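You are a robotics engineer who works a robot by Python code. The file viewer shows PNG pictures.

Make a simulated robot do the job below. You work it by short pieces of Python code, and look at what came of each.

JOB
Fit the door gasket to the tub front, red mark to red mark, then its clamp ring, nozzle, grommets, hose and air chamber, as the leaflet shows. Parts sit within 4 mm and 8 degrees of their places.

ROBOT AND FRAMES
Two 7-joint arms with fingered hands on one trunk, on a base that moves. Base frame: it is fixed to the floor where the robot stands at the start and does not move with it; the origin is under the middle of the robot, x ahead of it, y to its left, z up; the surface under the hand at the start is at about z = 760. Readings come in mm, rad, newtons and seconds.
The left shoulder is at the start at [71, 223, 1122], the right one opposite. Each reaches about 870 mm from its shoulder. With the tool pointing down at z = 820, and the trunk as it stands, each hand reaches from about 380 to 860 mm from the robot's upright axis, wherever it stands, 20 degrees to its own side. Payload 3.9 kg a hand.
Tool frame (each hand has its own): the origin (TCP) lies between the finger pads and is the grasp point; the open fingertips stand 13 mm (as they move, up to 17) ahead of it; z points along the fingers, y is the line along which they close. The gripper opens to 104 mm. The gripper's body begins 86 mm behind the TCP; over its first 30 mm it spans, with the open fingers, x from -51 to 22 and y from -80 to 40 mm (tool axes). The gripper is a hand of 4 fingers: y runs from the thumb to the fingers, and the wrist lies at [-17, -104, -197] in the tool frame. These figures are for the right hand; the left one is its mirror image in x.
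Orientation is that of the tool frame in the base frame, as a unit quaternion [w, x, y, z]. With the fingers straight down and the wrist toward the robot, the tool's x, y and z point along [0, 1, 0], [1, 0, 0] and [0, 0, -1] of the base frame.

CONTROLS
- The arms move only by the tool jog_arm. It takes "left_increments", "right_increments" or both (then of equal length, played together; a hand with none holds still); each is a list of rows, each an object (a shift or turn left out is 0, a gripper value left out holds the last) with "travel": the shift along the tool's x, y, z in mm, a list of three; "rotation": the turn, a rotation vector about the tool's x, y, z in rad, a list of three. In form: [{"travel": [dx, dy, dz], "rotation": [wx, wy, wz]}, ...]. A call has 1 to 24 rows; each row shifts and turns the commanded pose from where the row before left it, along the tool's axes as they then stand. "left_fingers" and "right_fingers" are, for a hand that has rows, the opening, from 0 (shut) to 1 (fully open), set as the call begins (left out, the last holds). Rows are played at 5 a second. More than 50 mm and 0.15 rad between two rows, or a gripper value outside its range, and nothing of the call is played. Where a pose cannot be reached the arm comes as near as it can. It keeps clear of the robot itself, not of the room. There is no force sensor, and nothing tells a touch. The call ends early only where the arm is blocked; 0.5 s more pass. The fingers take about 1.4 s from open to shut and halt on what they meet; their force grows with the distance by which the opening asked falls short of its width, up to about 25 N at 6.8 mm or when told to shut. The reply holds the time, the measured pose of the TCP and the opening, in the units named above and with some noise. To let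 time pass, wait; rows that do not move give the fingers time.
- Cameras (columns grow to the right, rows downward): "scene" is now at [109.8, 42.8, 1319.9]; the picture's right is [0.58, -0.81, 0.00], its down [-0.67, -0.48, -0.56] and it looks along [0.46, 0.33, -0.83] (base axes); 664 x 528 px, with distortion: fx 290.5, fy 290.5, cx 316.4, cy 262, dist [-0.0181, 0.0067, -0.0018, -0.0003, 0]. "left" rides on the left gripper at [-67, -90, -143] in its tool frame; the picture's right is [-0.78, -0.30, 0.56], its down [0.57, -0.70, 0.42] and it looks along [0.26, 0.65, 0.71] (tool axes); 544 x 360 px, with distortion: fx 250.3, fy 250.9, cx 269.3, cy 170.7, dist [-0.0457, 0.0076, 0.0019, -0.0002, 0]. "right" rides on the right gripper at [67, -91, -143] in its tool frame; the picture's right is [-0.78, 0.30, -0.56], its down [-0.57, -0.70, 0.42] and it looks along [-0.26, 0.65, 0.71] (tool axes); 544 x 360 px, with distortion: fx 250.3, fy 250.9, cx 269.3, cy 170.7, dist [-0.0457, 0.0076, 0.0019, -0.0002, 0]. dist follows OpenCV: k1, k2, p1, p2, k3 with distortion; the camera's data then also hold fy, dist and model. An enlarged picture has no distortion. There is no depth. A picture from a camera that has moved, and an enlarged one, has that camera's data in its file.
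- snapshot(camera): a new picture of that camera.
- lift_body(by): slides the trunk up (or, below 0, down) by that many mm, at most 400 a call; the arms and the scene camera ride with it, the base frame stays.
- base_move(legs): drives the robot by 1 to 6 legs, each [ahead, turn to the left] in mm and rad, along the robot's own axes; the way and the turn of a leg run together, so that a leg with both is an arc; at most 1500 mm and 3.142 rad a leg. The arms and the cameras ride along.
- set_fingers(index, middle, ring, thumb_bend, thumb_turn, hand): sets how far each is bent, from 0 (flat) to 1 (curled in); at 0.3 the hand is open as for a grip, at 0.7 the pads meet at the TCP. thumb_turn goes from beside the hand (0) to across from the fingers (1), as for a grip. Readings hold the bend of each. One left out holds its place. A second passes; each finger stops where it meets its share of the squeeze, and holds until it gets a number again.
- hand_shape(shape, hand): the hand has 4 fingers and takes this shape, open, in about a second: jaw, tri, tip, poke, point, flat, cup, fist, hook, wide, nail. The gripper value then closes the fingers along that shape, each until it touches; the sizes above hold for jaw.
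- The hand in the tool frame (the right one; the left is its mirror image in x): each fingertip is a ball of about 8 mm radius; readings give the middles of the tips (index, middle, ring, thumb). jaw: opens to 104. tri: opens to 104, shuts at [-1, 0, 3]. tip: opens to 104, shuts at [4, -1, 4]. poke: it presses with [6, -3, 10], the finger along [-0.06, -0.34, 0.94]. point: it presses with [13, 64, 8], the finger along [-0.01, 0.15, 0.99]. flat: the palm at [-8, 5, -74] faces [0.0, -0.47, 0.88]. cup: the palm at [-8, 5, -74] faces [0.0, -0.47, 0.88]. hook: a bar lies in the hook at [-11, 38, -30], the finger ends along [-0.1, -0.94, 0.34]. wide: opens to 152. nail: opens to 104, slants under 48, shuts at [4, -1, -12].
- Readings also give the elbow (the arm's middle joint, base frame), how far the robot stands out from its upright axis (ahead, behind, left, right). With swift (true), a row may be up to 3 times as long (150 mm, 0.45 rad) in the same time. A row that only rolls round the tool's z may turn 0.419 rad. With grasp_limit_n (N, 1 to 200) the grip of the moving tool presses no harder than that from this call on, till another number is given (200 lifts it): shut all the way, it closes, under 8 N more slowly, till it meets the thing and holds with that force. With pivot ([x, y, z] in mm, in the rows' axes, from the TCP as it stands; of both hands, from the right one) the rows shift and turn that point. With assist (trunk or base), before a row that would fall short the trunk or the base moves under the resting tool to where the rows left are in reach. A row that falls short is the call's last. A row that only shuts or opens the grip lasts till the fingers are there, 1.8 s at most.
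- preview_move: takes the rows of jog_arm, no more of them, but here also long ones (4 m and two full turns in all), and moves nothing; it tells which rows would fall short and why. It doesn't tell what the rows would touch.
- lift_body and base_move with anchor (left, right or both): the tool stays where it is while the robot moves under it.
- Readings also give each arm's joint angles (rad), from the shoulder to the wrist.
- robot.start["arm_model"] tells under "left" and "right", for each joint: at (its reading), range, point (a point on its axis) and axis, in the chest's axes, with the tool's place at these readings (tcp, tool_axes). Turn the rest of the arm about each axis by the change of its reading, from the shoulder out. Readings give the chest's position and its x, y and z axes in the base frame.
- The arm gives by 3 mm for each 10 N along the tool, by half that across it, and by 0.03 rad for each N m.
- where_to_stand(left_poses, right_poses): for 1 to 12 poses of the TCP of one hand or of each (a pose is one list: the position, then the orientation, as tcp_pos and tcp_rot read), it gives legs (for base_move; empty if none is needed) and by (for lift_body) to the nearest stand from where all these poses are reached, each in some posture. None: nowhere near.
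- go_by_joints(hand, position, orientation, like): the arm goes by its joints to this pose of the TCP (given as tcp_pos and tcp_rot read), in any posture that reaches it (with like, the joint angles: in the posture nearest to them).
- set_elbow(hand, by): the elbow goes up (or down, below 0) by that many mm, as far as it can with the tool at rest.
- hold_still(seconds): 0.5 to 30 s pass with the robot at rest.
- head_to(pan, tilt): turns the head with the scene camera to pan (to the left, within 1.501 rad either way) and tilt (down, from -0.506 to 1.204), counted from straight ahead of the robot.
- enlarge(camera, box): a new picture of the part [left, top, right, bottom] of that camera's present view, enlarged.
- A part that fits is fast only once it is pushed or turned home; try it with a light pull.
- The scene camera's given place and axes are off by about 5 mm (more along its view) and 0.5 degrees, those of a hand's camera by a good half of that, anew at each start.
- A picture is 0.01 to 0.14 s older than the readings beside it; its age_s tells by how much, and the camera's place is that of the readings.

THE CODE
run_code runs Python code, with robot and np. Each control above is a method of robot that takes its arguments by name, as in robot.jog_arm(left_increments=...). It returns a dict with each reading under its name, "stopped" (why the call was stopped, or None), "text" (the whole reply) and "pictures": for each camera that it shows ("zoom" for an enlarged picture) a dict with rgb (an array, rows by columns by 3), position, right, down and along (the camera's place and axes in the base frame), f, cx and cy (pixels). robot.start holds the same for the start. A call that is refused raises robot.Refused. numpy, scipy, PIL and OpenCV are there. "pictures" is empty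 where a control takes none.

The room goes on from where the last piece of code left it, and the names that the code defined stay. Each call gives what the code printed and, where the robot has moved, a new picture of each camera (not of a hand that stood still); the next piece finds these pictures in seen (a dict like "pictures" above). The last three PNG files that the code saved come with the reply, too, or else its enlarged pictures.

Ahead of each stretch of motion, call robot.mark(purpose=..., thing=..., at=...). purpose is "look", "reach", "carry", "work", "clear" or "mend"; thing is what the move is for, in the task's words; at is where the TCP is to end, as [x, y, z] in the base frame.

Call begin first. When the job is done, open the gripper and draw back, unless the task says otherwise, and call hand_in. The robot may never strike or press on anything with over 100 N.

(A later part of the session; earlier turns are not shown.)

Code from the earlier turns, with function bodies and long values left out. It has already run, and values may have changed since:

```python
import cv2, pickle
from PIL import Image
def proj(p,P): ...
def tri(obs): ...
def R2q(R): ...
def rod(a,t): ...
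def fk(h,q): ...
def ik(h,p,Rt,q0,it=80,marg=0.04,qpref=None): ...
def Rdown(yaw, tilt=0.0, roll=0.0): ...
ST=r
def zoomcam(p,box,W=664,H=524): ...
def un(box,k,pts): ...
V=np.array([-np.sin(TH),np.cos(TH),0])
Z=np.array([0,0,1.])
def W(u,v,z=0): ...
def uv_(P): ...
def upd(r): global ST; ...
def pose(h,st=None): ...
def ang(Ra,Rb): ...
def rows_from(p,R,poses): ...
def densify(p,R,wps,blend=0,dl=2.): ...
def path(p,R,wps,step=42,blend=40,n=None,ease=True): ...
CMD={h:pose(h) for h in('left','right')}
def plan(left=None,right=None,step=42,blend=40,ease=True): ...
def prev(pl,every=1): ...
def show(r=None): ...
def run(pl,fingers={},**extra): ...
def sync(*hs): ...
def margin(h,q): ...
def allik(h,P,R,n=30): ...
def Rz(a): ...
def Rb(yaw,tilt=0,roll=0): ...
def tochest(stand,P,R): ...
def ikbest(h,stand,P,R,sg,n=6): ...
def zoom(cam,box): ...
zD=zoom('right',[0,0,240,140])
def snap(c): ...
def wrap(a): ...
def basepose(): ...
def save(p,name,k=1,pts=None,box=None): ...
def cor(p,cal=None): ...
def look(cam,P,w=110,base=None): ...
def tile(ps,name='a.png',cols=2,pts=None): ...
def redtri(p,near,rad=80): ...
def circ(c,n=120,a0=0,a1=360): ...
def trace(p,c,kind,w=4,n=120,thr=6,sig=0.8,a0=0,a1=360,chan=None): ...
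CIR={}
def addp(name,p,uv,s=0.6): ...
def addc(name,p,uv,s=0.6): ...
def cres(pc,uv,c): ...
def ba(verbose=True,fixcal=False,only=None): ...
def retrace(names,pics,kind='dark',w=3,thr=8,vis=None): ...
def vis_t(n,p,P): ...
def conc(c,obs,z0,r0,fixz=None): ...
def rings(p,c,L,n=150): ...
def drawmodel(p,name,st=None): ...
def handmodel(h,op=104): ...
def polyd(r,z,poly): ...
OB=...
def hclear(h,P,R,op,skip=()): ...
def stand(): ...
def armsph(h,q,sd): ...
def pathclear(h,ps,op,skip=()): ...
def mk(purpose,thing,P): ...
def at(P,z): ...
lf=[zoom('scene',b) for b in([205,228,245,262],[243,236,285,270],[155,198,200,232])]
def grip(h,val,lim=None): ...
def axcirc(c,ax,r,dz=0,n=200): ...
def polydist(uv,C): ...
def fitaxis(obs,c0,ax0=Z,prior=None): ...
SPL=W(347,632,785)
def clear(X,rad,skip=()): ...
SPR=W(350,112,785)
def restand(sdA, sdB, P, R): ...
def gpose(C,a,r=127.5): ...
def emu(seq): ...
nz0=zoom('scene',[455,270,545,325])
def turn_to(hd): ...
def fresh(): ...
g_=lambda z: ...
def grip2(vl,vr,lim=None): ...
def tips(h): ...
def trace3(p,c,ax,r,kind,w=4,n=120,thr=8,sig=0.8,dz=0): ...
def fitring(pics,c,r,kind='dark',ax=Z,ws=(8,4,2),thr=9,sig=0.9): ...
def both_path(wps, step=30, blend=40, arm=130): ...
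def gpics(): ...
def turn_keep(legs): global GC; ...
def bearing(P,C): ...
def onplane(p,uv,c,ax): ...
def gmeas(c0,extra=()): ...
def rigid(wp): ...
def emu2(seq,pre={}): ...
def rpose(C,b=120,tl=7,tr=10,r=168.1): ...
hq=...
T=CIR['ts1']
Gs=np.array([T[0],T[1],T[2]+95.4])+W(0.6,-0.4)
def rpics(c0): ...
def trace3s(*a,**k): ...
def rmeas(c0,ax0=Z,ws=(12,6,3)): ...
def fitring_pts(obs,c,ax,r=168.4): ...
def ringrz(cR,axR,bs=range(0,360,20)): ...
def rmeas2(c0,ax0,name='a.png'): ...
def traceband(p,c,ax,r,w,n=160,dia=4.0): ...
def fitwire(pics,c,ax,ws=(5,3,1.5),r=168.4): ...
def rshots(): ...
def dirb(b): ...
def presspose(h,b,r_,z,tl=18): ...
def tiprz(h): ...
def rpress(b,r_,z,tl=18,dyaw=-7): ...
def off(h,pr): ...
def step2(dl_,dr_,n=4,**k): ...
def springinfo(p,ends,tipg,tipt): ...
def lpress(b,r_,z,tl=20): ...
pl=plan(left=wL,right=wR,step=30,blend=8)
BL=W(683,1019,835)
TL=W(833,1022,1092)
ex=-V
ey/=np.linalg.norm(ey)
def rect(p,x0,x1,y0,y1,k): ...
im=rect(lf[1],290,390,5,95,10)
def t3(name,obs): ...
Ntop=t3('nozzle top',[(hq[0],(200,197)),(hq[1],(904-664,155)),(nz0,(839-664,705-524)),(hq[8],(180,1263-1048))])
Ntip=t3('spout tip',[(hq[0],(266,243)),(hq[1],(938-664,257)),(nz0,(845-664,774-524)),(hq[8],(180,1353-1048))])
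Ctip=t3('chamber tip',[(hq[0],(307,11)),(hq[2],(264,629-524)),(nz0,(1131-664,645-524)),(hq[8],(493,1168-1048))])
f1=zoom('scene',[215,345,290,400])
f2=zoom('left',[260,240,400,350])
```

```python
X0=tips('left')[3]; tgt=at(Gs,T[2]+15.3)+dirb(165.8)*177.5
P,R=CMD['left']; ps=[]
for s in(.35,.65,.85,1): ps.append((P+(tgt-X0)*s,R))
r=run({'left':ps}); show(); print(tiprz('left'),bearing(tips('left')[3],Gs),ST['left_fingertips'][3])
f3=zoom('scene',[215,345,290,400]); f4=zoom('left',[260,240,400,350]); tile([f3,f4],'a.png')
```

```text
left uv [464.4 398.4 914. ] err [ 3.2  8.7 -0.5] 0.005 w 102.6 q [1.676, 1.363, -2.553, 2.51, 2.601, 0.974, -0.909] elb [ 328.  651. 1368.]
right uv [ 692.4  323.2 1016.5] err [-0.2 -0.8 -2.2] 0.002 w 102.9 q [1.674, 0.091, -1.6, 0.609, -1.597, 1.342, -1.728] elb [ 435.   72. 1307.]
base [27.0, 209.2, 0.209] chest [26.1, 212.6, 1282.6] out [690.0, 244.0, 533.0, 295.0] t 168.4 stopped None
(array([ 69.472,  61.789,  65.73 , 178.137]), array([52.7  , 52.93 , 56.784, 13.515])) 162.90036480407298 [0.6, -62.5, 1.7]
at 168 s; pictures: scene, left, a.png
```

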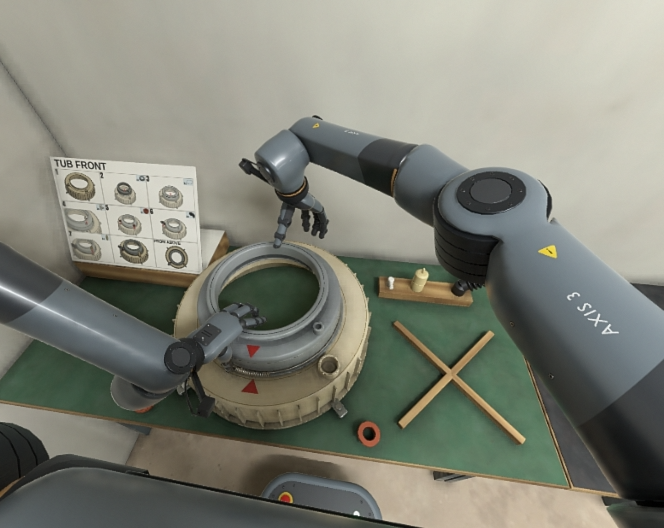

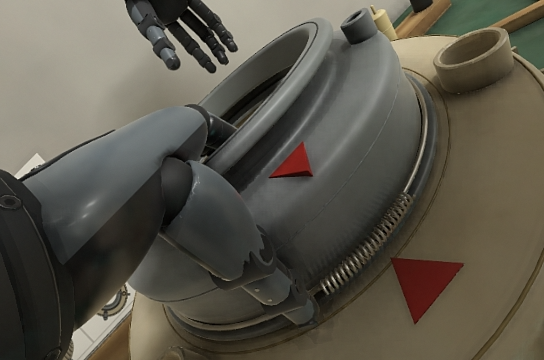

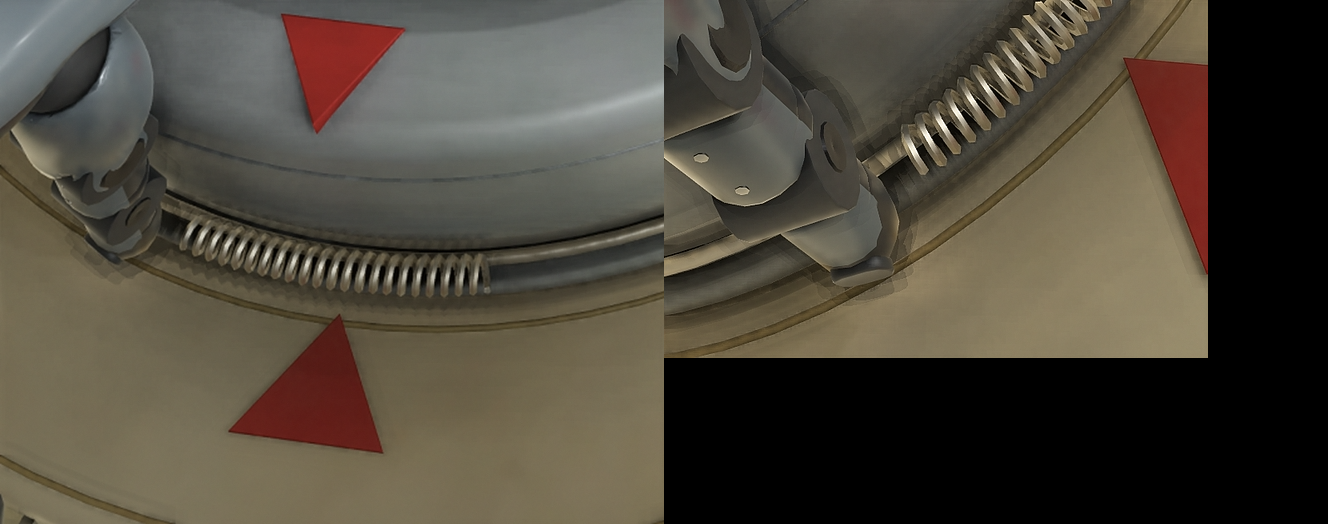

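```python
import inspect
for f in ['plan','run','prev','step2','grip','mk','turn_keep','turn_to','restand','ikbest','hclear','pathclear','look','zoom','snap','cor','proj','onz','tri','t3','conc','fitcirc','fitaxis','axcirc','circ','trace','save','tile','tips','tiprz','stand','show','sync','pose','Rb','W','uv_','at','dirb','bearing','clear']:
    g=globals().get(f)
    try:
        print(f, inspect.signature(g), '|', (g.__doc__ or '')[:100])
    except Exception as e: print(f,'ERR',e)
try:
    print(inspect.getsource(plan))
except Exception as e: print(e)
show()
print(CIR.keys())
print(OB if len(str(OB))<3000 else len(OB))
```

```text
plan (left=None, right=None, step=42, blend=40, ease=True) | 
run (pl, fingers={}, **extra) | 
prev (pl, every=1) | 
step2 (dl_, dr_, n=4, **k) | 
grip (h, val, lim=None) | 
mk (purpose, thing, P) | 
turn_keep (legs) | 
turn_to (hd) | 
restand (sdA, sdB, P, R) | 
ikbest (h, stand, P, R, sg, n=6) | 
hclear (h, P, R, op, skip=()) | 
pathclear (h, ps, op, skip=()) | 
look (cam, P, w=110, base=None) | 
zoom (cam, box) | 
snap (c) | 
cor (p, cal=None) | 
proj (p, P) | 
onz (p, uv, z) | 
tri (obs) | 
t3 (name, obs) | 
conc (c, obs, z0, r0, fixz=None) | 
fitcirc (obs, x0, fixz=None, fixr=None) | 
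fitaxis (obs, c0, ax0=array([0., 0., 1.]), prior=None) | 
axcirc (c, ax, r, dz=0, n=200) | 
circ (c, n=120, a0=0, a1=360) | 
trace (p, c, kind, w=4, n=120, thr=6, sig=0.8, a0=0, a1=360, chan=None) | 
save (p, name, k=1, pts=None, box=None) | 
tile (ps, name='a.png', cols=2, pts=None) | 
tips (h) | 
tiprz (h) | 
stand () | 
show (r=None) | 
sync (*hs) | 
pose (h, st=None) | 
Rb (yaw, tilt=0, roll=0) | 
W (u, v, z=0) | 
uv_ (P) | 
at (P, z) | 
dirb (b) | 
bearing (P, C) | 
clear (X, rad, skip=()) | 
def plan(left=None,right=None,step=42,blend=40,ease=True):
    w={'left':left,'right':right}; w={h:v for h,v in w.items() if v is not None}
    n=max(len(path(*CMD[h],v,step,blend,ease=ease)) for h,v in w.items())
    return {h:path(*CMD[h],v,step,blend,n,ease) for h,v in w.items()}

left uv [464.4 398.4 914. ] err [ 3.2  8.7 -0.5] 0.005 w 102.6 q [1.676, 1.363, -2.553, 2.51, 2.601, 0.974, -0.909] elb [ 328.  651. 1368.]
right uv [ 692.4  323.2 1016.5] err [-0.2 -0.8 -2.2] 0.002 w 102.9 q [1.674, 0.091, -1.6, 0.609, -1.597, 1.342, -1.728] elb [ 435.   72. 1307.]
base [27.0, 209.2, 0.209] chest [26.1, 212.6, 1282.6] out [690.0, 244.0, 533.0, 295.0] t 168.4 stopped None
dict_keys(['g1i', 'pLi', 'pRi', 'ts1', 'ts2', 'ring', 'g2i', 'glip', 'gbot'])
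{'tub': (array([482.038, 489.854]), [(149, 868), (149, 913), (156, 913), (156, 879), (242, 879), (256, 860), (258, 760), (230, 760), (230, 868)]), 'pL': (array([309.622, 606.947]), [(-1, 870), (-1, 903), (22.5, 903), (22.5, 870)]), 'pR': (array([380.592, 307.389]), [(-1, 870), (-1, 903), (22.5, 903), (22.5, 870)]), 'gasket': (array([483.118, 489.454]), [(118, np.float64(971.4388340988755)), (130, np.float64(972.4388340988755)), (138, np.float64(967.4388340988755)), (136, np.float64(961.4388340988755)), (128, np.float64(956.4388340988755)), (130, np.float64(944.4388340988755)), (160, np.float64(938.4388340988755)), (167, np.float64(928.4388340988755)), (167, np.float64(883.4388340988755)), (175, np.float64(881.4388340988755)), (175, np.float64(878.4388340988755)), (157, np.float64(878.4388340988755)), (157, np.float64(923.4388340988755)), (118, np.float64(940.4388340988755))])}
at 168 s; pictures: none, as the robot has not moved
```

```python
s=snap('scene'); l=snap('left'); r=snap('right')
save(s,'s.png',2); save(l,'l.png',2); save(r,'r.png',2)
```

```text
at 168 s; pictures: s.png, l.png, r.png
```

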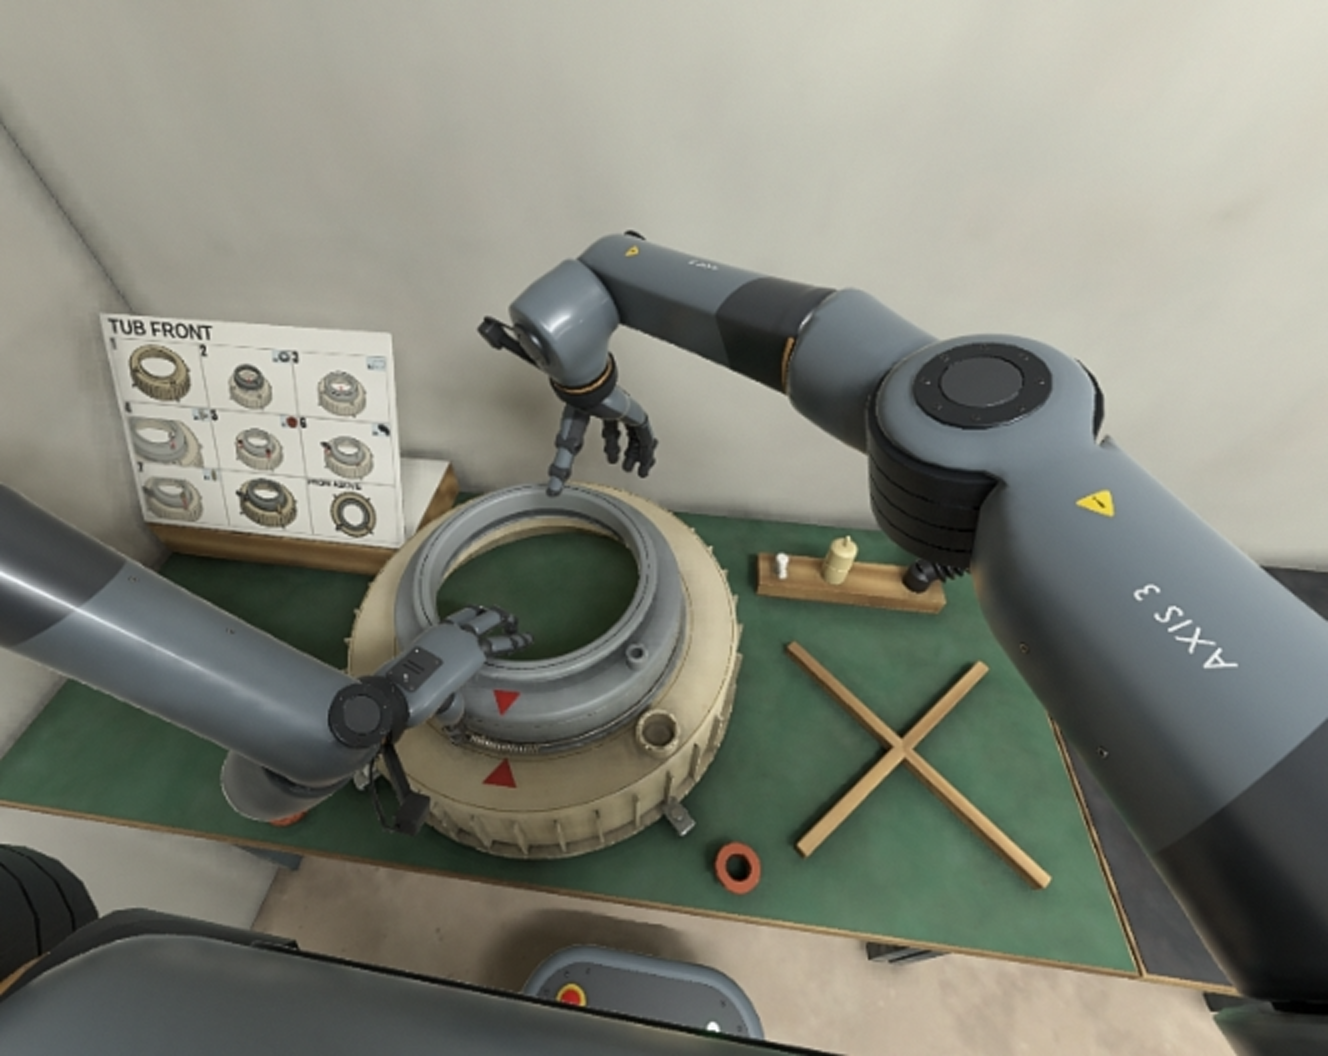

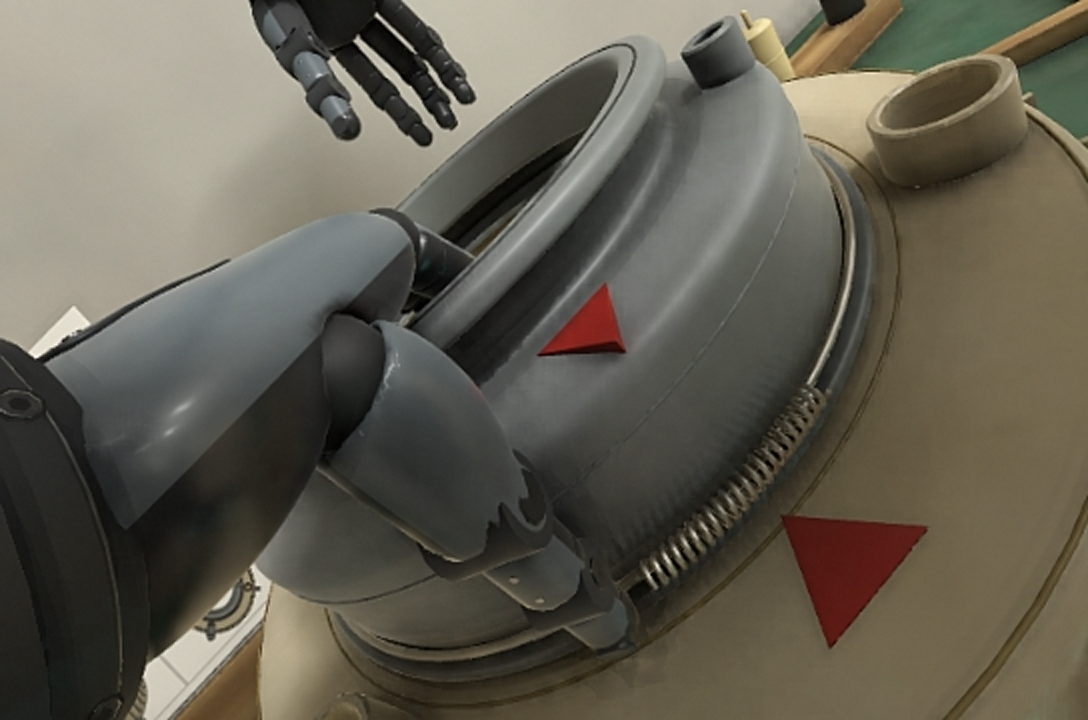

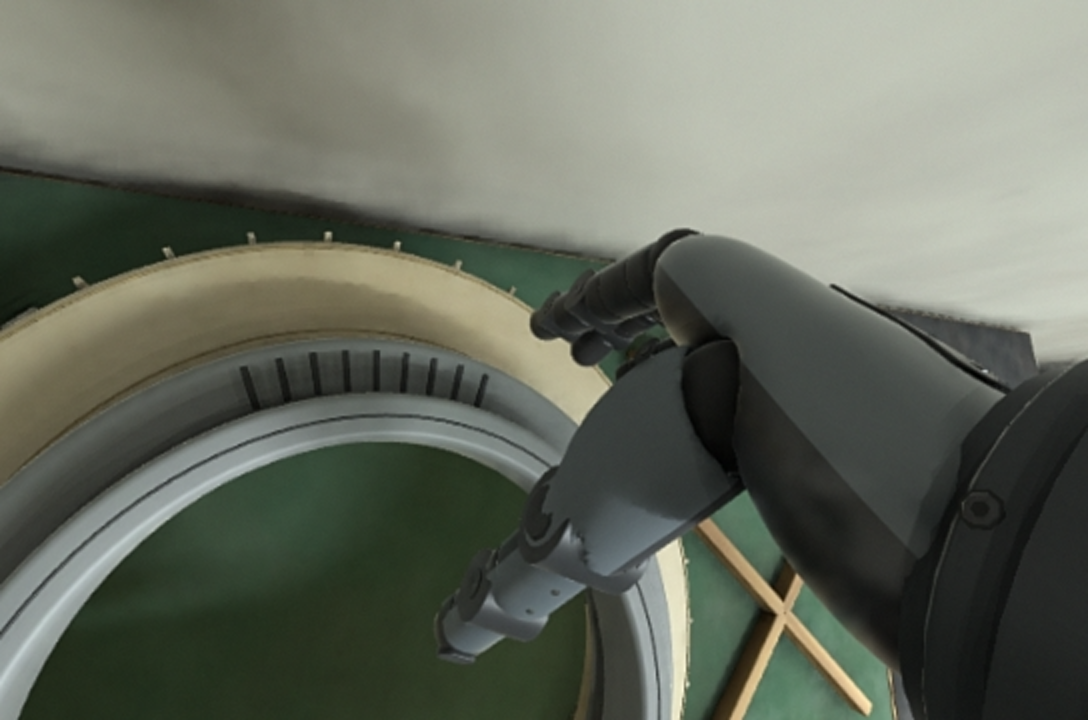

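```python
z1=zoom('scene',[55,195,135,258]); z2=zoom('scene',[120,205,205,272]); z3=zoom('scene',[60,222,140,285])
save(z1,'z1.png',2); save(z2,'z2.png',2)
```

```text
at 168 s; pictures: z1.png, z2.png
```

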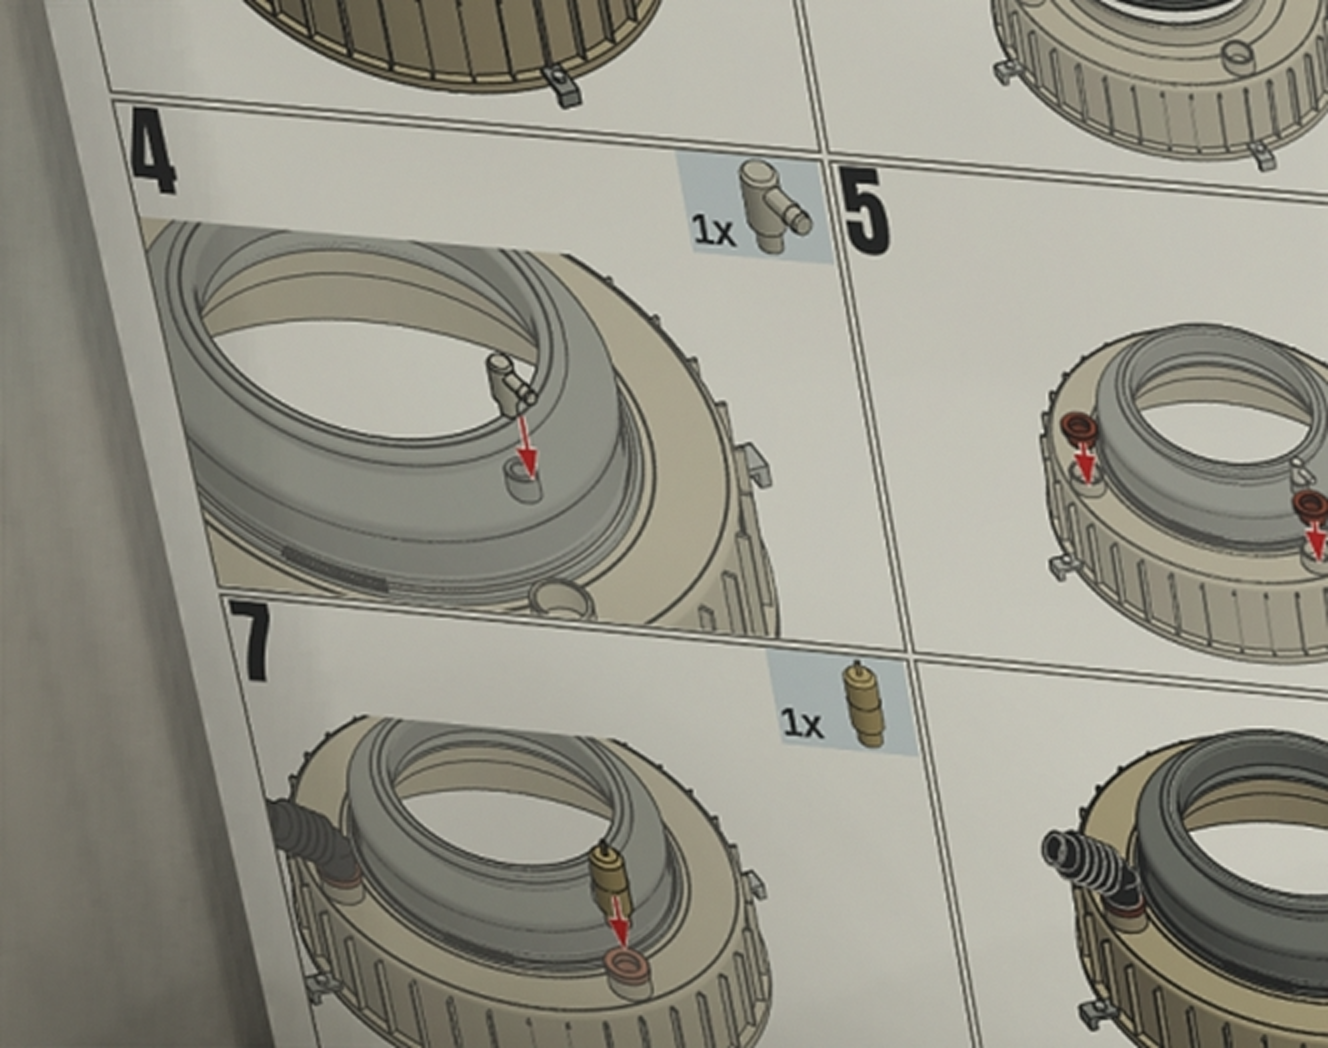

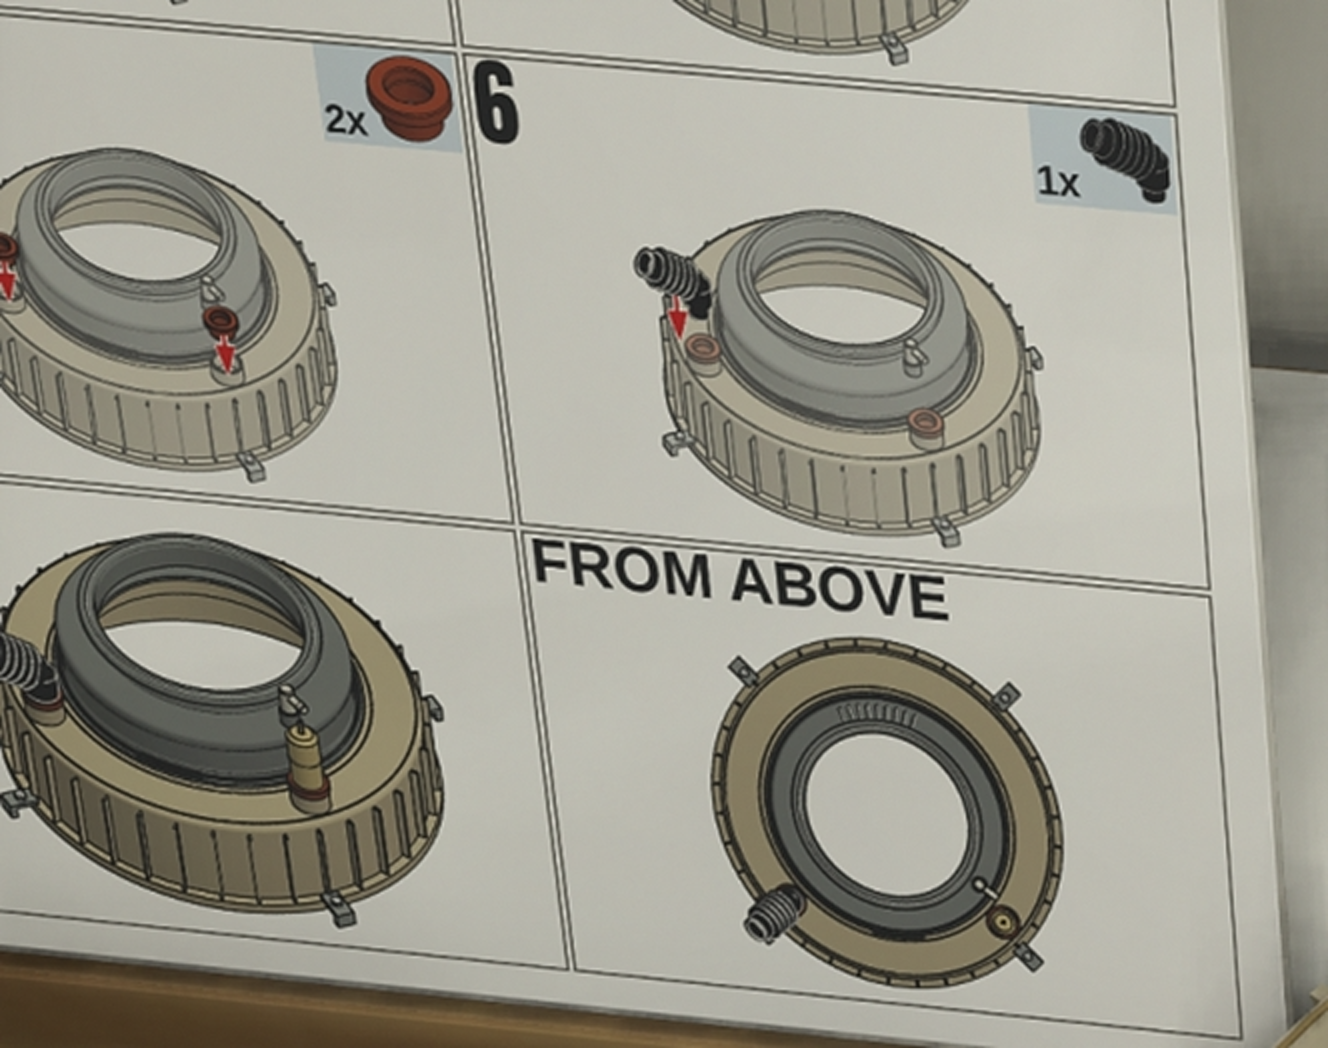

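```python
za=zoom('scene',[150,235,206,275]); save(za,'za.png',2)
print(za['rgb'].shape, za['f'])
```

```text
(524, 664, 3) 3411.0
at 168 s; pictures: za.png
```

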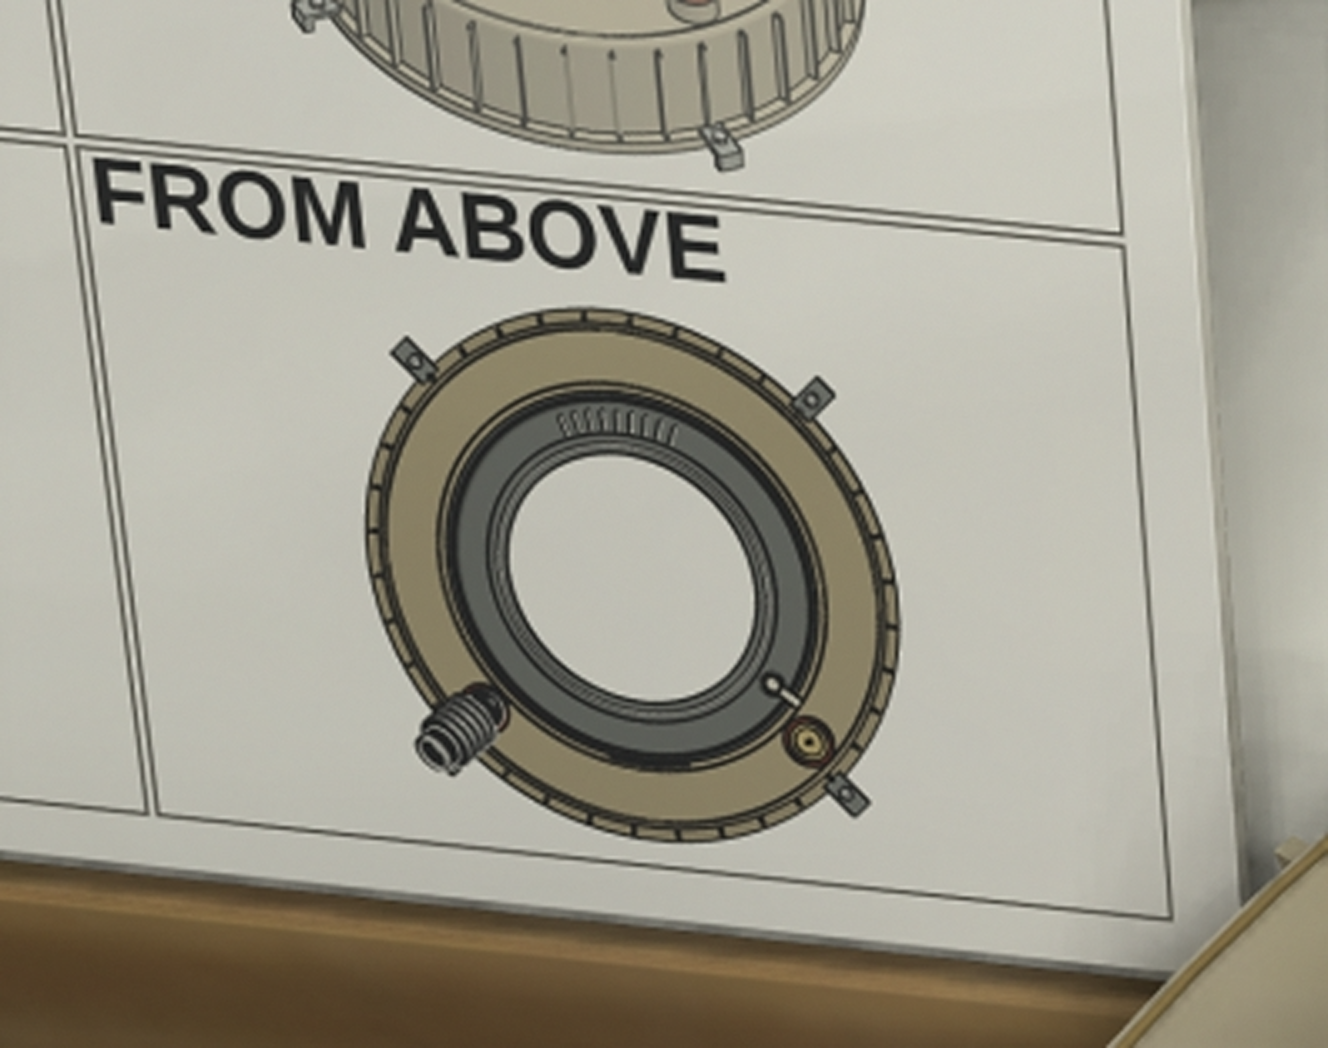

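```python
am=robot.start['arm_model']['left']
print(am)
print(stand(), uv_(Ntop), uv_(Ctip), uv_(SPL), uv_(SPR), T, Gs)
print(uv_(CMD['left'][0]), CMD['left'][1].round(3), tiprz('left'))
```

```text
{'at': [0.03752, 1.15506, 0.77074, 2.24257, 1.36485, -1.87082, 0.38118], 'range': [[-1.15192, 2.96706], [-0.40143, 2.56563], [-2.56563, 2.56563], [0.03491, 2.51327], [-2.86234, 2.86234], [-2.00713, 2.00713], [-3.00197, 3.00197]], 'point': [[69.8, 153.4, 0.1], [70.6, 222.9, 0.1], [72.7, 302.2, -34.9], [98.5, 495.5, -96.7], [169.8, 483.2, -9.9], [311.0, 457.9, 182.3], [344.1, 457.9, 138.4]], 'axis': [[0.0, -0.9553, -0.2957], [0.9993, -0.0111, 0.0361], [-0.0247, -0.9148, 0.4032], [0.7166, -0.2975, -0.6309], [-0.5302, 0.3554, -0.7698], [-0.2971, -0.9282, -0.224], [-0.6019, 0.0, 0.7985]], 'slides': [False, False, False, False, False, False, False], 'tcp': [415.5, 441.2, -14.2], 'tool_axes': [[0.0, 1.0, 0.0], [1.0, 0.0, 0.0002], [0.0002, 0.0, -1.0]]}
(np.float64(73.36775231793791), np.float64(197.76453908578685), np.float64(-1.025182081765795), 1282.6) [756.334  57.412 814.957] [755.551 -22.354 874.764] [347. 632. 785.] [350. 112. 785.] [482.443 489.709 877.739 182.261] [483.118 489.454 973.139]
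[459.401 390.718 914.461] [[ 0.156  0.928  0.338]
 [ 0.988 -0.147 -0.054]
 [ 0.     0.342 -0.94 ]] (array([ 69.472,  61.789,  65.73 , 178.137]), array([52.7  , 52.93 , 56.784, 13.515]))
at 168 s; pictures: none, as the robot has not moved
```

```python
sd=stand()
for h in('left','right'):
    P,R,pts,axs=fk(h,np.array(ST[h+'_joint angles'])); print(h,pts.round())
def ev(h,sd,P,R,sg=1):
    q,e=ikbest(h,sd,P,R,sg); return e
print('nozzle pick / place')
for zc in(1282,1230,1180):
  for hd in(-1,10):
    s_=(sd[0],sd[1],hd,zc)
    print(zc,hd,[ (ro,ti,ev('right',s_,at(Ntop,807),Rb(-70,ti,ro)),ev('right',s_,W(492,244,982),Rb(-15,ti,ro))) for ro,ti in((0,0),(10,0),(20,0),(10,-10))])
```

```text
left [[  70.  153.    0.]
 [  90.  216.   22.]
 [ 132.  287.   48.]
 [ 247.  452.   86.]
 [ 263.  392.   -8.]
 [ 240.  280. -219.]
 [ 283.  263. -249.]]
right [[  70. -154.    0.]
 [  90. -217.   22.]
 [ 175. -197.   25.]
 [ 366. -123.   22.]
 [ 462.  -64.   13.]
 [ 575.  139.  -45.]
 [ 591.  130.  -97.]]
nozzle pick / place
1282 -1 [(0, 0, np.float64(6.91), np.float64(-0.49)), (10, 0, np.float64(-0.49), np.float64(-0.46)), (20, 0, np.float64(-0.56), np.float64(-0.29)), (10, -10, np.float64(-0.52), np.float64(-0.53))]
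1282 10 [(0, 0, np.float64(-0.64), np.float64(-0.38)), (10, 0, np.float64(-0.73), np.float64(-0.32)), (20, 0, np.float64(-0.59), np.float64(-0.22)), (10, -10, np.float64(-0.86), np.float64(-0.38))]
1230 -1 [(0, 0, np.float64(-0.41), np.float64(-0.49)), (10, 0, np.float64(-0.73), np.float64(-0.43)), (20, 0, np.float64(-0.67), np.float64(-0.33)), (10, -10, np.float64(-0.75), np.float64(-0.45))]
1230 10 [(0, 0, np.float64(-0.63), np.float64(-0.4)), (10, 0, np.float64(-0.65), np.float64(-0.28)), (20, 0, np.float64(-0.69), np.float64(-0.18)), (10, -10, np.float64(-0.87), np.float64(-0.32))]
1180 -1 [(0, 0, np.float64(-0.58), np.float64(-0.42)), (10, 0, np.float64(-0.71), np.float64(-0.38)), (20, 0, np.float64(-0.5), np.float64(-0.29)), (10, -10, np.float64(-0.78), np.float64(-0.35))]
1180 10 [(0, 0, np.float64(-0.51), np.float64(-0.09)), (10, 0, np.float64(-0.67), np.float64(-0.26)), (20, 0, np.float64(-0.67), np.float64(-0.16)), (10, -10, np.float64(-0.81), np.float64(-0.33))]
at 168 s; pictures: none, as the robot has not moved
```

```python
seenv=set()
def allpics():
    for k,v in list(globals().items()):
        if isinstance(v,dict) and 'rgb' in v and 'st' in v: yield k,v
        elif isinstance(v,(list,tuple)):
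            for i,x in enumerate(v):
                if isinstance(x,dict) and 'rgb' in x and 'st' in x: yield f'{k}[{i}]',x
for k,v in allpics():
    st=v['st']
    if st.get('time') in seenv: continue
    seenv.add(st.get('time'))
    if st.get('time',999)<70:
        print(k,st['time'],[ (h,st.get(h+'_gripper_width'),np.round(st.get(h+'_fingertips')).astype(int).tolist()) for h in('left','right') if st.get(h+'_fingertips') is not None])
print(ST.keys())
print({k:ST[k] for k in ST if 'finger' in k or 'shape' in k or 'bend' in k})
```

```text
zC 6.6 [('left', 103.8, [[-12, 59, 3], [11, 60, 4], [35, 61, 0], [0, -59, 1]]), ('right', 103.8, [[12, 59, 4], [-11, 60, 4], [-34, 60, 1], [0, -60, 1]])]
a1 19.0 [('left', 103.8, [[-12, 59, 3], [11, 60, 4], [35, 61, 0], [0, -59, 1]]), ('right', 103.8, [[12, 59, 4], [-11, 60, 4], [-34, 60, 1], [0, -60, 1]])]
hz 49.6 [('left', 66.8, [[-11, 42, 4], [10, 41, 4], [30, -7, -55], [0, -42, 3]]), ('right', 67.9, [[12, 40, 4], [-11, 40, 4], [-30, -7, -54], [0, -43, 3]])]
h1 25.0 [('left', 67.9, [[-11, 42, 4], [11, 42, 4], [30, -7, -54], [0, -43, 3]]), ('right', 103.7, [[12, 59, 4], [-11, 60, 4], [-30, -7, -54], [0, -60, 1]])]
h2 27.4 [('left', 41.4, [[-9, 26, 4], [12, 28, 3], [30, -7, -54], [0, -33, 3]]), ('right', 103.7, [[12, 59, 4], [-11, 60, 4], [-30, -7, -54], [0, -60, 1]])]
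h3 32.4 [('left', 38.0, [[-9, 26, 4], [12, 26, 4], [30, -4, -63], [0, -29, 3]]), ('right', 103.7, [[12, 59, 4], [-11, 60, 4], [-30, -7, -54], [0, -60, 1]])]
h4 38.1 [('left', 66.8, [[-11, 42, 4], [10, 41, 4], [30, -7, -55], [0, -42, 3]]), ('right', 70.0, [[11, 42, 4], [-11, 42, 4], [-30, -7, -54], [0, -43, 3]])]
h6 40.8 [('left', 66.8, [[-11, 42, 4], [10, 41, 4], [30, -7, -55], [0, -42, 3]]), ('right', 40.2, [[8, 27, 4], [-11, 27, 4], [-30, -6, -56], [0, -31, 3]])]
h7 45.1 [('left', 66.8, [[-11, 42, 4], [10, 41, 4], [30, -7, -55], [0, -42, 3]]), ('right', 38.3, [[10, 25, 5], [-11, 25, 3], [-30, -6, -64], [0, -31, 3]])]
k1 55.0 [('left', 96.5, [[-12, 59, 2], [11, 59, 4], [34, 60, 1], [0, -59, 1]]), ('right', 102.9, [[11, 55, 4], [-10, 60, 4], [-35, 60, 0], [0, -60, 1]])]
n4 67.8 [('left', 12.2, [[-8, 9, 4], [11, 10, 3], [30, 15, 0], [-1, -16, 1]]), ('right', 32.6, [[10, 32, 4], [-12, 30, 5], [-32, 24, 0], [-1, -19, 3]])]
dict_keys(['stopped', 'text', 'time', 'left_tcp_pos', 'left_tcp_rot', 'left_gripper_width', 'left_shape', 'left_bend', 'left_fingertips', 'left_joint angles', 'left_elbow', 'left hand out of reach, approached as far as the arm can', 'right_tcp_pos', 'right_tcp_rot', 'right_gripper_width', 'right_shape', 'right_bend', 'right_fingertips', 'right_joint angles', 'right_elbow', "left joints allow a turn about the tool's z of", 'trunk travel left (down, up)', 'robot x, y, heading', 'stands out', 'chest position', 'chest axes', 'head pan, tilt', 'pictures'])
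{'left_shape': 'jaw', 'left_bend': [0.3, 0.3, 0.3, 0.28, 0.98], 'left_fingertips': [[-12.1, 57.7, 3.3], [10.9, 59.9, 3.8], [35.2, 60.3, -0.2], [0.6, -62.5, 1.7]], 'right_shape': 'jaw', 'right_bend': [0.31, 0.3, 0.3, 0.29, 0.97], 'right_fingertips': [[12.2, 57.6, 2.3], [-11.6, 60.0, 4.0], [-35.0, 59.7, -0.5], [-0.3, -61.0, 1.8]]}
at 168 s; pictures: none, as the robot has not moved
```

```python
Pl,Rl=CMD['left']
def about(C,deg,P,R): 
    M=Rz(deg); c=at(C,0); return c+M@(P-c),M@R
Pm,Rm=pose('left')
w1=about(Gs,-3.5,Pm,Rl)
th=np.array([0,-60,1.]); tipw=w1[0]+w1[1]@th
out=dirb(bearing(tipw,Gs))
def bytip(tp,R): return (tp-R@th,R)
wl=[(w1[0]+out*3+Z*8,w1[1]), bytip(tipw+out*8+Z*70,Rb(-22,8)), bytip(tipw+out*12+Z*125,Rb(-15,0)), (W(380,560,1010),Rb(20,-5)), (W(346,630,900),Rb(42,-5))]
print([ (uv_(p).round(),round(hclear('left',p,R,104),1)) for p,R in wl], pathclear('left',wl,104))
print(prev(plan(left=wl,blend=20)))
for yaw,ti,ro in((42,0,0),(42,-10,0),(60,0,0),(20,0,0)):
    print(yaw,ti,ro,ev('left',sd,W(346,630,782),Rb(yaw,ti,ro),1),ev('left',sd,W(440,522.6,910),Rb(yaw,ti,ro),1),ev('left',sd,W(346,630,782),Rb(yaw,ti,ro),-1),ev('left',sd,W(440,522.6,910),Rb(yaw,ti,ro),-1))
RN=Rb(-70,0,8)
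wr=[(W(740,150,1000),Rb(-55,-8,4)),(at(Ntop,905),RN),(at(Ntop,808),RN)]
print(prev(plan(right=wr)))
wr2=wr+[(at(Ntop,900),RN),(W(600,130,1020),Rb(-40,0,8)),(W(492,244,1020),Rb(-15,0,8)),(W(492,244,975),Rb(-15,0,8))]
print(prev(plan(right=wr2)))
```

```text
[(array([464., 407., 922.]), np.float64(3.6)), (array([463., 410., 972.]), np.float64(25.2)), (array([ 463.,  418., 1019.]), np.float64(46.5)), (array([ 380.,  560., 1010.]), np.float64(93.9)), (array([346., 630., 900.]), np.float64(85.5))] 3.2
left hand would fall short: row 2, 3, 4 (row 2: joint 3, 4 at its end (1 is at the shoulder); short by 31.0 mm and 0.122 rad; another posture of the arm reaches the last pose; with assist the robot looks for a place from which the rows are in reach)
left fingertips at the last pose, as now bent (base frame): [[240.0, 741.0, 890.0], [222.0, 756.0, 889.0], [203.0, 770.0, 893.0], [161.0, 651.0, 903.0]]
42 0 0 -0.04 -0.12 -0.44 -0.17
42 -10 0 -0.15 -0.24 -0.42 -0.09
60 0 0 7.05 -0.19 -0.42 -0.18
20 0 0 -0.32 -0.12 -0.51 -0.08
every row is in reach
right fingertips at the last pose, as now bent (base frame): [[767.0, 184.0, 806.0], [749.0, 170.0, 802.0], [729.0, 157.0, 802.0], [693.0, 277.0, 806.0]]
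every row is in reach
right fingertips at the last pose, as now bent (base frame): [[484.0, 358.0, 973.0], [485.0, 336.0, 969.0], [484.0, 311.0, 970.0], [365.0, 350.0, 973.0]]
at 168 s; pictures: scene
```

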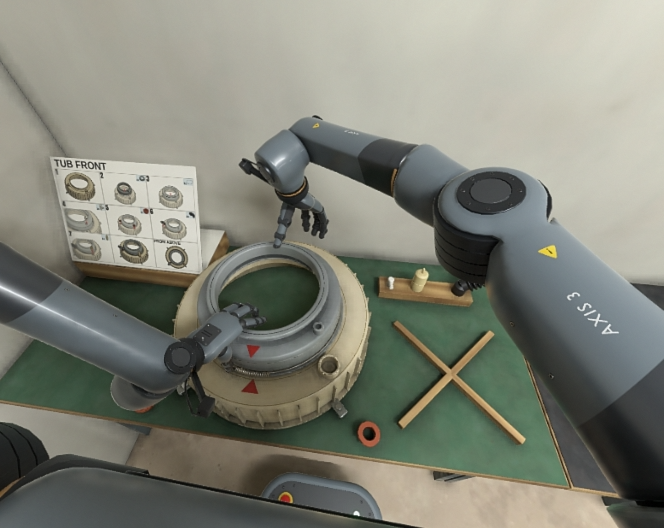

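```python
res=[]
for y1,t1,y2,t2,ro in[(-22,0,-22,-15,0),(-15,0,0,-15,0),(-22,0,-22,-20,0),(-22,3,-10,-20,10),(-22,3,-10,-20,-10),(-15,2,10,-20,-10),(-15,2,10,-20,10)]:
    wl=[bytip(tipw+out*3+Z*8,about(Gs,-3.5,Pm,Rb(-22,16))[1]), bytip(tipw+out*10+Z*65,Rb(y1,t1,ro/2)), bytip(tipw+out*10+Z*120,Rb(y2,t2,ro)), (W(420,560,1000),Rb(20,-15,ro)), (W(346,630,900),Rb(30,-8))]
    print((y1,t1,y2,t2,ro),[round(hclear('left',p,R,104),1) for p,R in wl], pathclear('left',wl,104), prev(plan(left=wl,blend=20)).split('\n')[0][:200])
```

```text
(-22, 0, -22, -15, 0) [np.float64(3.7), np.float64(23.7), np.float64(33.8), np.float64(70.0), np.float64(72.6)] -0.1 left hand would fall short: row 2, 3, 4, 5, 6 (row 2: joint 3, 4, 5 at its end (1 is at the shoulder); short by 6.0 mm and 0.035 rad; another posture of the arm reaches the last pose; with assist the 
(-15, 0, 0, -15, 0) [np.float64(3.7), np.float64(23.7), np.float64(0.2), np.float64(70.0), np.float64(72.6)] -0.7 left hand would fall short: row 2, 3, 4, 5, 6, 7 (row 2: joint 3, 4, 5 at its end (1 is at the shoulder); short by 6.0 mm and 0.035 rad; another posture of the arm reaches the last pose; with assist t
(-22, 0, -22, -20, 0) [np.float64(3.7), np.float64(23.7), np.float64(30.0), np.float64(70.0), np.float64(72.6)] -7.4 left hand would fall short: row 2, 3, 4, 5, 6 (row 2: joint 3, 4, 5 at its end (1 is at the shoulder); short by 6.0 mm and 0.035 rad; another posture of the arm reaches the last pose; with assist the 
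(-22, 3, -10, -20, 10) [np.float64(3.7), np.float64(23.6), np.float64(12.7), np.float64(69.5), np.float64(72.6)] -7.9 left hand would fall short: row 2, 3, 4, 5, 6, 7 (row 2: joint 3, 4, 5 at its end (1 is at the shoulder); short by 8.0 mm and 0.052 rad; another posture of the arm reaches the last pose; with assist t
(-22, 3, -10, -20, -10) [np.float64(3.7), np.float64(23.6), np.float64(9.8), np.float64(70.8), np.float64(72.6)] -13.1 left hand would fall short: row 2, 3, 4, 5, 6, 7 (row 2: joint 3, 4, 5 at its end (1 is at the shoulder); short by 7.0 mm and 0.035 rad; another posture of the arm reaches the last pose; with assist t
(-15, 2, 10, -20, -10) [np.float64(3.7), np.float64(23.6), np.float64(-6.1), np.float64(70.8), np.float64(72.6)] -13.7 left hand would fall short: row 2, 3, 4, 5, 6, 7, 8 (row 2: joint 3, 4, 5 at its end (1 is at the shoulder); short by 6.0 mm and 0.035 rad; another posture of the arm reaches the last pose; with assis
(-15, 2, 10, -20, 10) [np.float64(3.7), np.float64(23.6), np.float64(-5.6), np.float64(69.5), np.float64(72.6)] -9.6 left hand would fall short: row 2, 3, 4, 5, 6, 7, 8 (row 2: joint 3, 4, 5 at its end (1 is at the shoulder); short by 7.0 mm and 0.052 rad; another posture of the arm reaches the last pose; with assis
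at 168 s; pictures: scene
```

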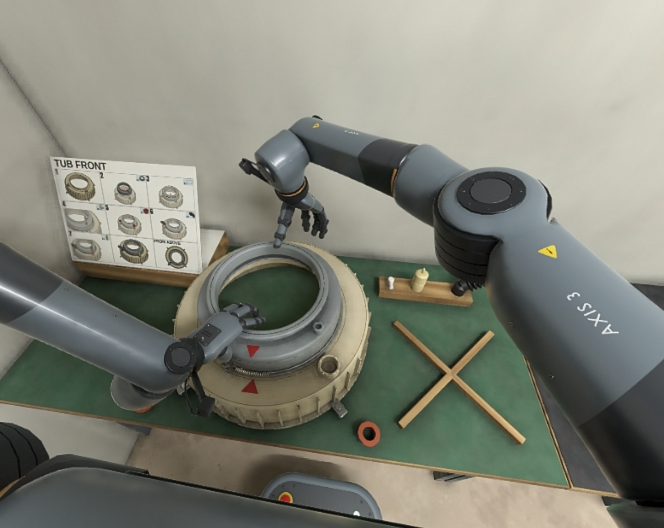

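```python
print(ST['trunk travel left (down, up)'])
def tp(b,r,dz): return at(Gs,T[2]+dz)+dirb(b)*r
for ya,yb,yc,ta,tb in[(-25,-32,-30,18,15),(-28,-40,-35,18,12),(-25,-30,-25,15,8)]:
    wl=[bytip(tp(157,181,19),Rb(-23,20)), bytip(tp(143,183,46),Rb(ya,ta)), bytip(tp(126,187,85),Rb(yb,tb)), bytip(tp(118,225,118),Rb(yc,8)), (W(400,660,970),Rb(-5,0)), (W(346,630,890),Rb(15,0))]
    print((ya,yb,yc),[round(hclear('left',p,R,104),1) for p,R in wl], pathclear('left',wl,104), prev(plan(left=wl,blend=20)).split('\n')[0][:200])
```

```text
[-735.0, 205.0]
(-25, -32, -30) [np.float64(5.7), np.float64(7.7), np.float64(12.2), np.float64(30.0), np.float64(97.1), np.float64(58.2)] 3.0 left hand would fall short: row 4, 5, 6 (row 4: joint 3, 5 at its end (1 is at the shoulder); short by 40.0 mm and 0.087 rad; another posture of the arm reaches the last pose; with assist the robot lo
(-28, -40, -35) [np.float64(5.7), np.float64(7.7), np.float64(12.6), np.float64(30.6), np.float64(97.1), np.float64(58.2)] 3.2 left hand would fall short: row 3, 4, 5, 6 (row 3: joint 3, 5 at its end (1 is at the shoulder); short by 6.0 mm and 0.017 rad; another posture of the arm reaches the last pose; with assist the robot 
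(-25, -30, -25) [np.float64(5.7), np.float64(7.7), np.float64(-2.5), np.float64(30.7), np.float64(97.1), np.float64(58.2)] -5.6 left hand would fall short: row 3, 4, 5, 6 (row 3: joint 3, 5 at its end (1 is at the shoulder); short by 23.0 mm and 0.052 rad; another posture of the arm reaches the last pose; with assist the robot
at 168 s; pictures: scene
```

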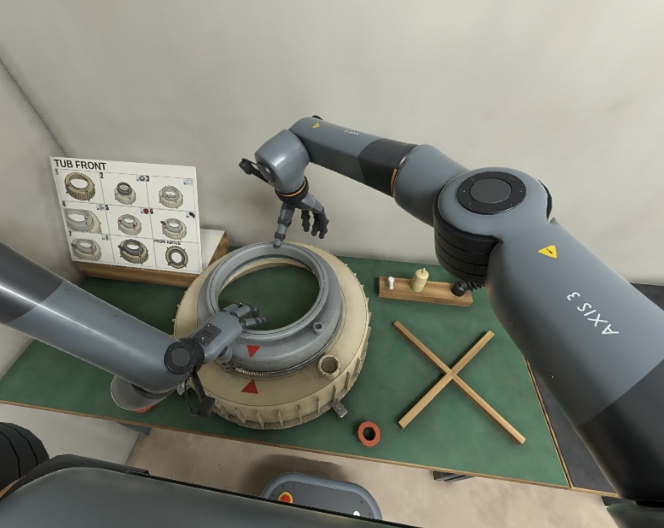

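```python
PR_=at(CIR['pRi'],0); PL_=at(CIR['pLi'],0)
poses={'noz pick':('right',at(Ntop,808),Rb(-70,0,0)),'noz put':('right',W(492,244,983),Rb(-15,0,0)),
 'gR pick':('right',W(350,113,782),Rb(-70,0,8)),'gR put':('right',at(PR_,909),Rb(-42,0,8)),
 'hose pick':('right',W(756,-123,805),Rb(0,0,-25)),'hose put':('right',at(PL_,928),Rb(-138,0,-25)),
 'ch pick':('right',at(Ctip,845),Rb(-42,0,5)),'ch put':('right',at(PR_,968),Rb(-42,0,5)),
 'gL pick':('left',W(346,630,782),Rb(42,0,0)),'gL put':('left',at(PL_,909),Rb(42,0,0))}
for zc in(1350,1390):
  for hd in(15,25,35):
    s_=(sd[0],sd[1],hd,zc)
    print(zc,hd,{k:float(ev(h,s_,P,R,1 if h=='right' else -1)) for k,(h,P,R) in poses.items()})
```

```text
1350 15 {'noz pick': -0.43, 'noz put': -0.49, 'gR pick': -0.44, 'gR put': -0.28, 'hose pick': -0.45, 'hose put': 40.48, 'ch pick': -0.57, 'ch put': -0.37, 'gL pick': -0.75, 'gL put': -0.49}
1350 25 {'noz pick': -0.68, 'noz put': -0.33, 'gR pick': -0.36, 'gR put': -0.41, 'hose pick': -0.29, 'hose put': 10.31, 'ch pick': -0.53, 'ch put': -0.3, 'gL pick': -0.82, 'gL put': -0.5}
1350 35 {'noz pick': -0.64, 'noz put': -0.23, 'gR pick': -0.46, 'gR put': -0.39, 'hose pick': -0.23, 'hose put': -0.38, 'ch pick': -0.52, 'ch put': -0.13, 'gL pick': -0.9, 'gL put': -0.66}
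1390 15 {'noz pick': 9.29, 'noz put': -0.32, 'gR pick': -0.48, 'gR put': -0.39, 'hose pick': -0.45, 'hose put': 53.09, 'ch pick': -0.42, 'ch put': -0.19, 'gL pick': -0.91, 'gL put': -0.53}
1390 25 {'noz pick': -0.49, 'noz put': -0.44, 'gR pick': -0.29, 'gR put': -0.41, 'hose pick': -0.28, 'hose put': 23.69, 'ch pick': -0.44, 'ch put': -0.35, 'gL pick': -0.99, 'gL put': -0.68}
1390 35 {'noz pick': -0.73, 'noz put': -0.31, 'gR pick': -0.48, 'gR put': -0.05, 'hose pick': -0.16, 'hose put': -0.27, 'ch pick': -0.51, 'ch put': -0.35, 'gL pick': -1.05, 'gL put': -0.75}
at 168 s; pictures: none, as the robot has not moved
```

```python
def emu(h,sdA,wps,start=()):
    ps=list(start)+[restand(sdA,stand(),P,R) for P,R in wps]
    return robot.preview_move(**{h+'_increments':rows_from(*CMD[h],ps)})['text'].split('\n')[0][:330]
def up(k,dz): h,P,R=poses[k]; return (P+Z*dz,R)
for hd,zc in((25,1355),(30,1355),(35,1355)):
    s_=(sd[0],sd[1],hd,zc)
    seq1=[up('noz pick',120),up('noz pick',0),up('noz pick',100),(W(600,130,1020),Rb(-40)),up('noz put',50),up('noz put',-8),up('noz put',50),(W(390,130,950),Rb(-60,0,8)),up('gR pick',0),up('gR pick',150),up('gR put',40),up('gR put',-8),up('gR put',110)]
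    seq2=[up('hose pick',150),up('hose pick',0),up('hose pick',150),(W(600,150,1080),Rb(-50,0,-25)),(W(440,350,1060),Rb(-100,0,-25)),up('hose put',100),up('hose put',-8),up('hose put',130),(W(600,200,1060),Rb(-80)),up('ch pick',80),up('ch pick',0),up('ch pick',100),up('ch put',60),up('ch put',-8),up('ch put',80)]
    print(hd,zc,emu('right',s_,seq1)); print('   ',emu('right',s_,seq2))
```

```text
25 1355 every row is in reach
    right hand would fall short: row 7 (row 7: joint 3 at its end (1 is at the shoulder); short by 33.0 mm and 0.0 rad; another posture of the arm reaches the last pose; with assist the robot looks for a place from which the rows are in reach)
30 1355 every row is in reach
    every row is in reach
35 1355 every row is in reach
    every row is in reach
at 168 s; pictures: scene
```

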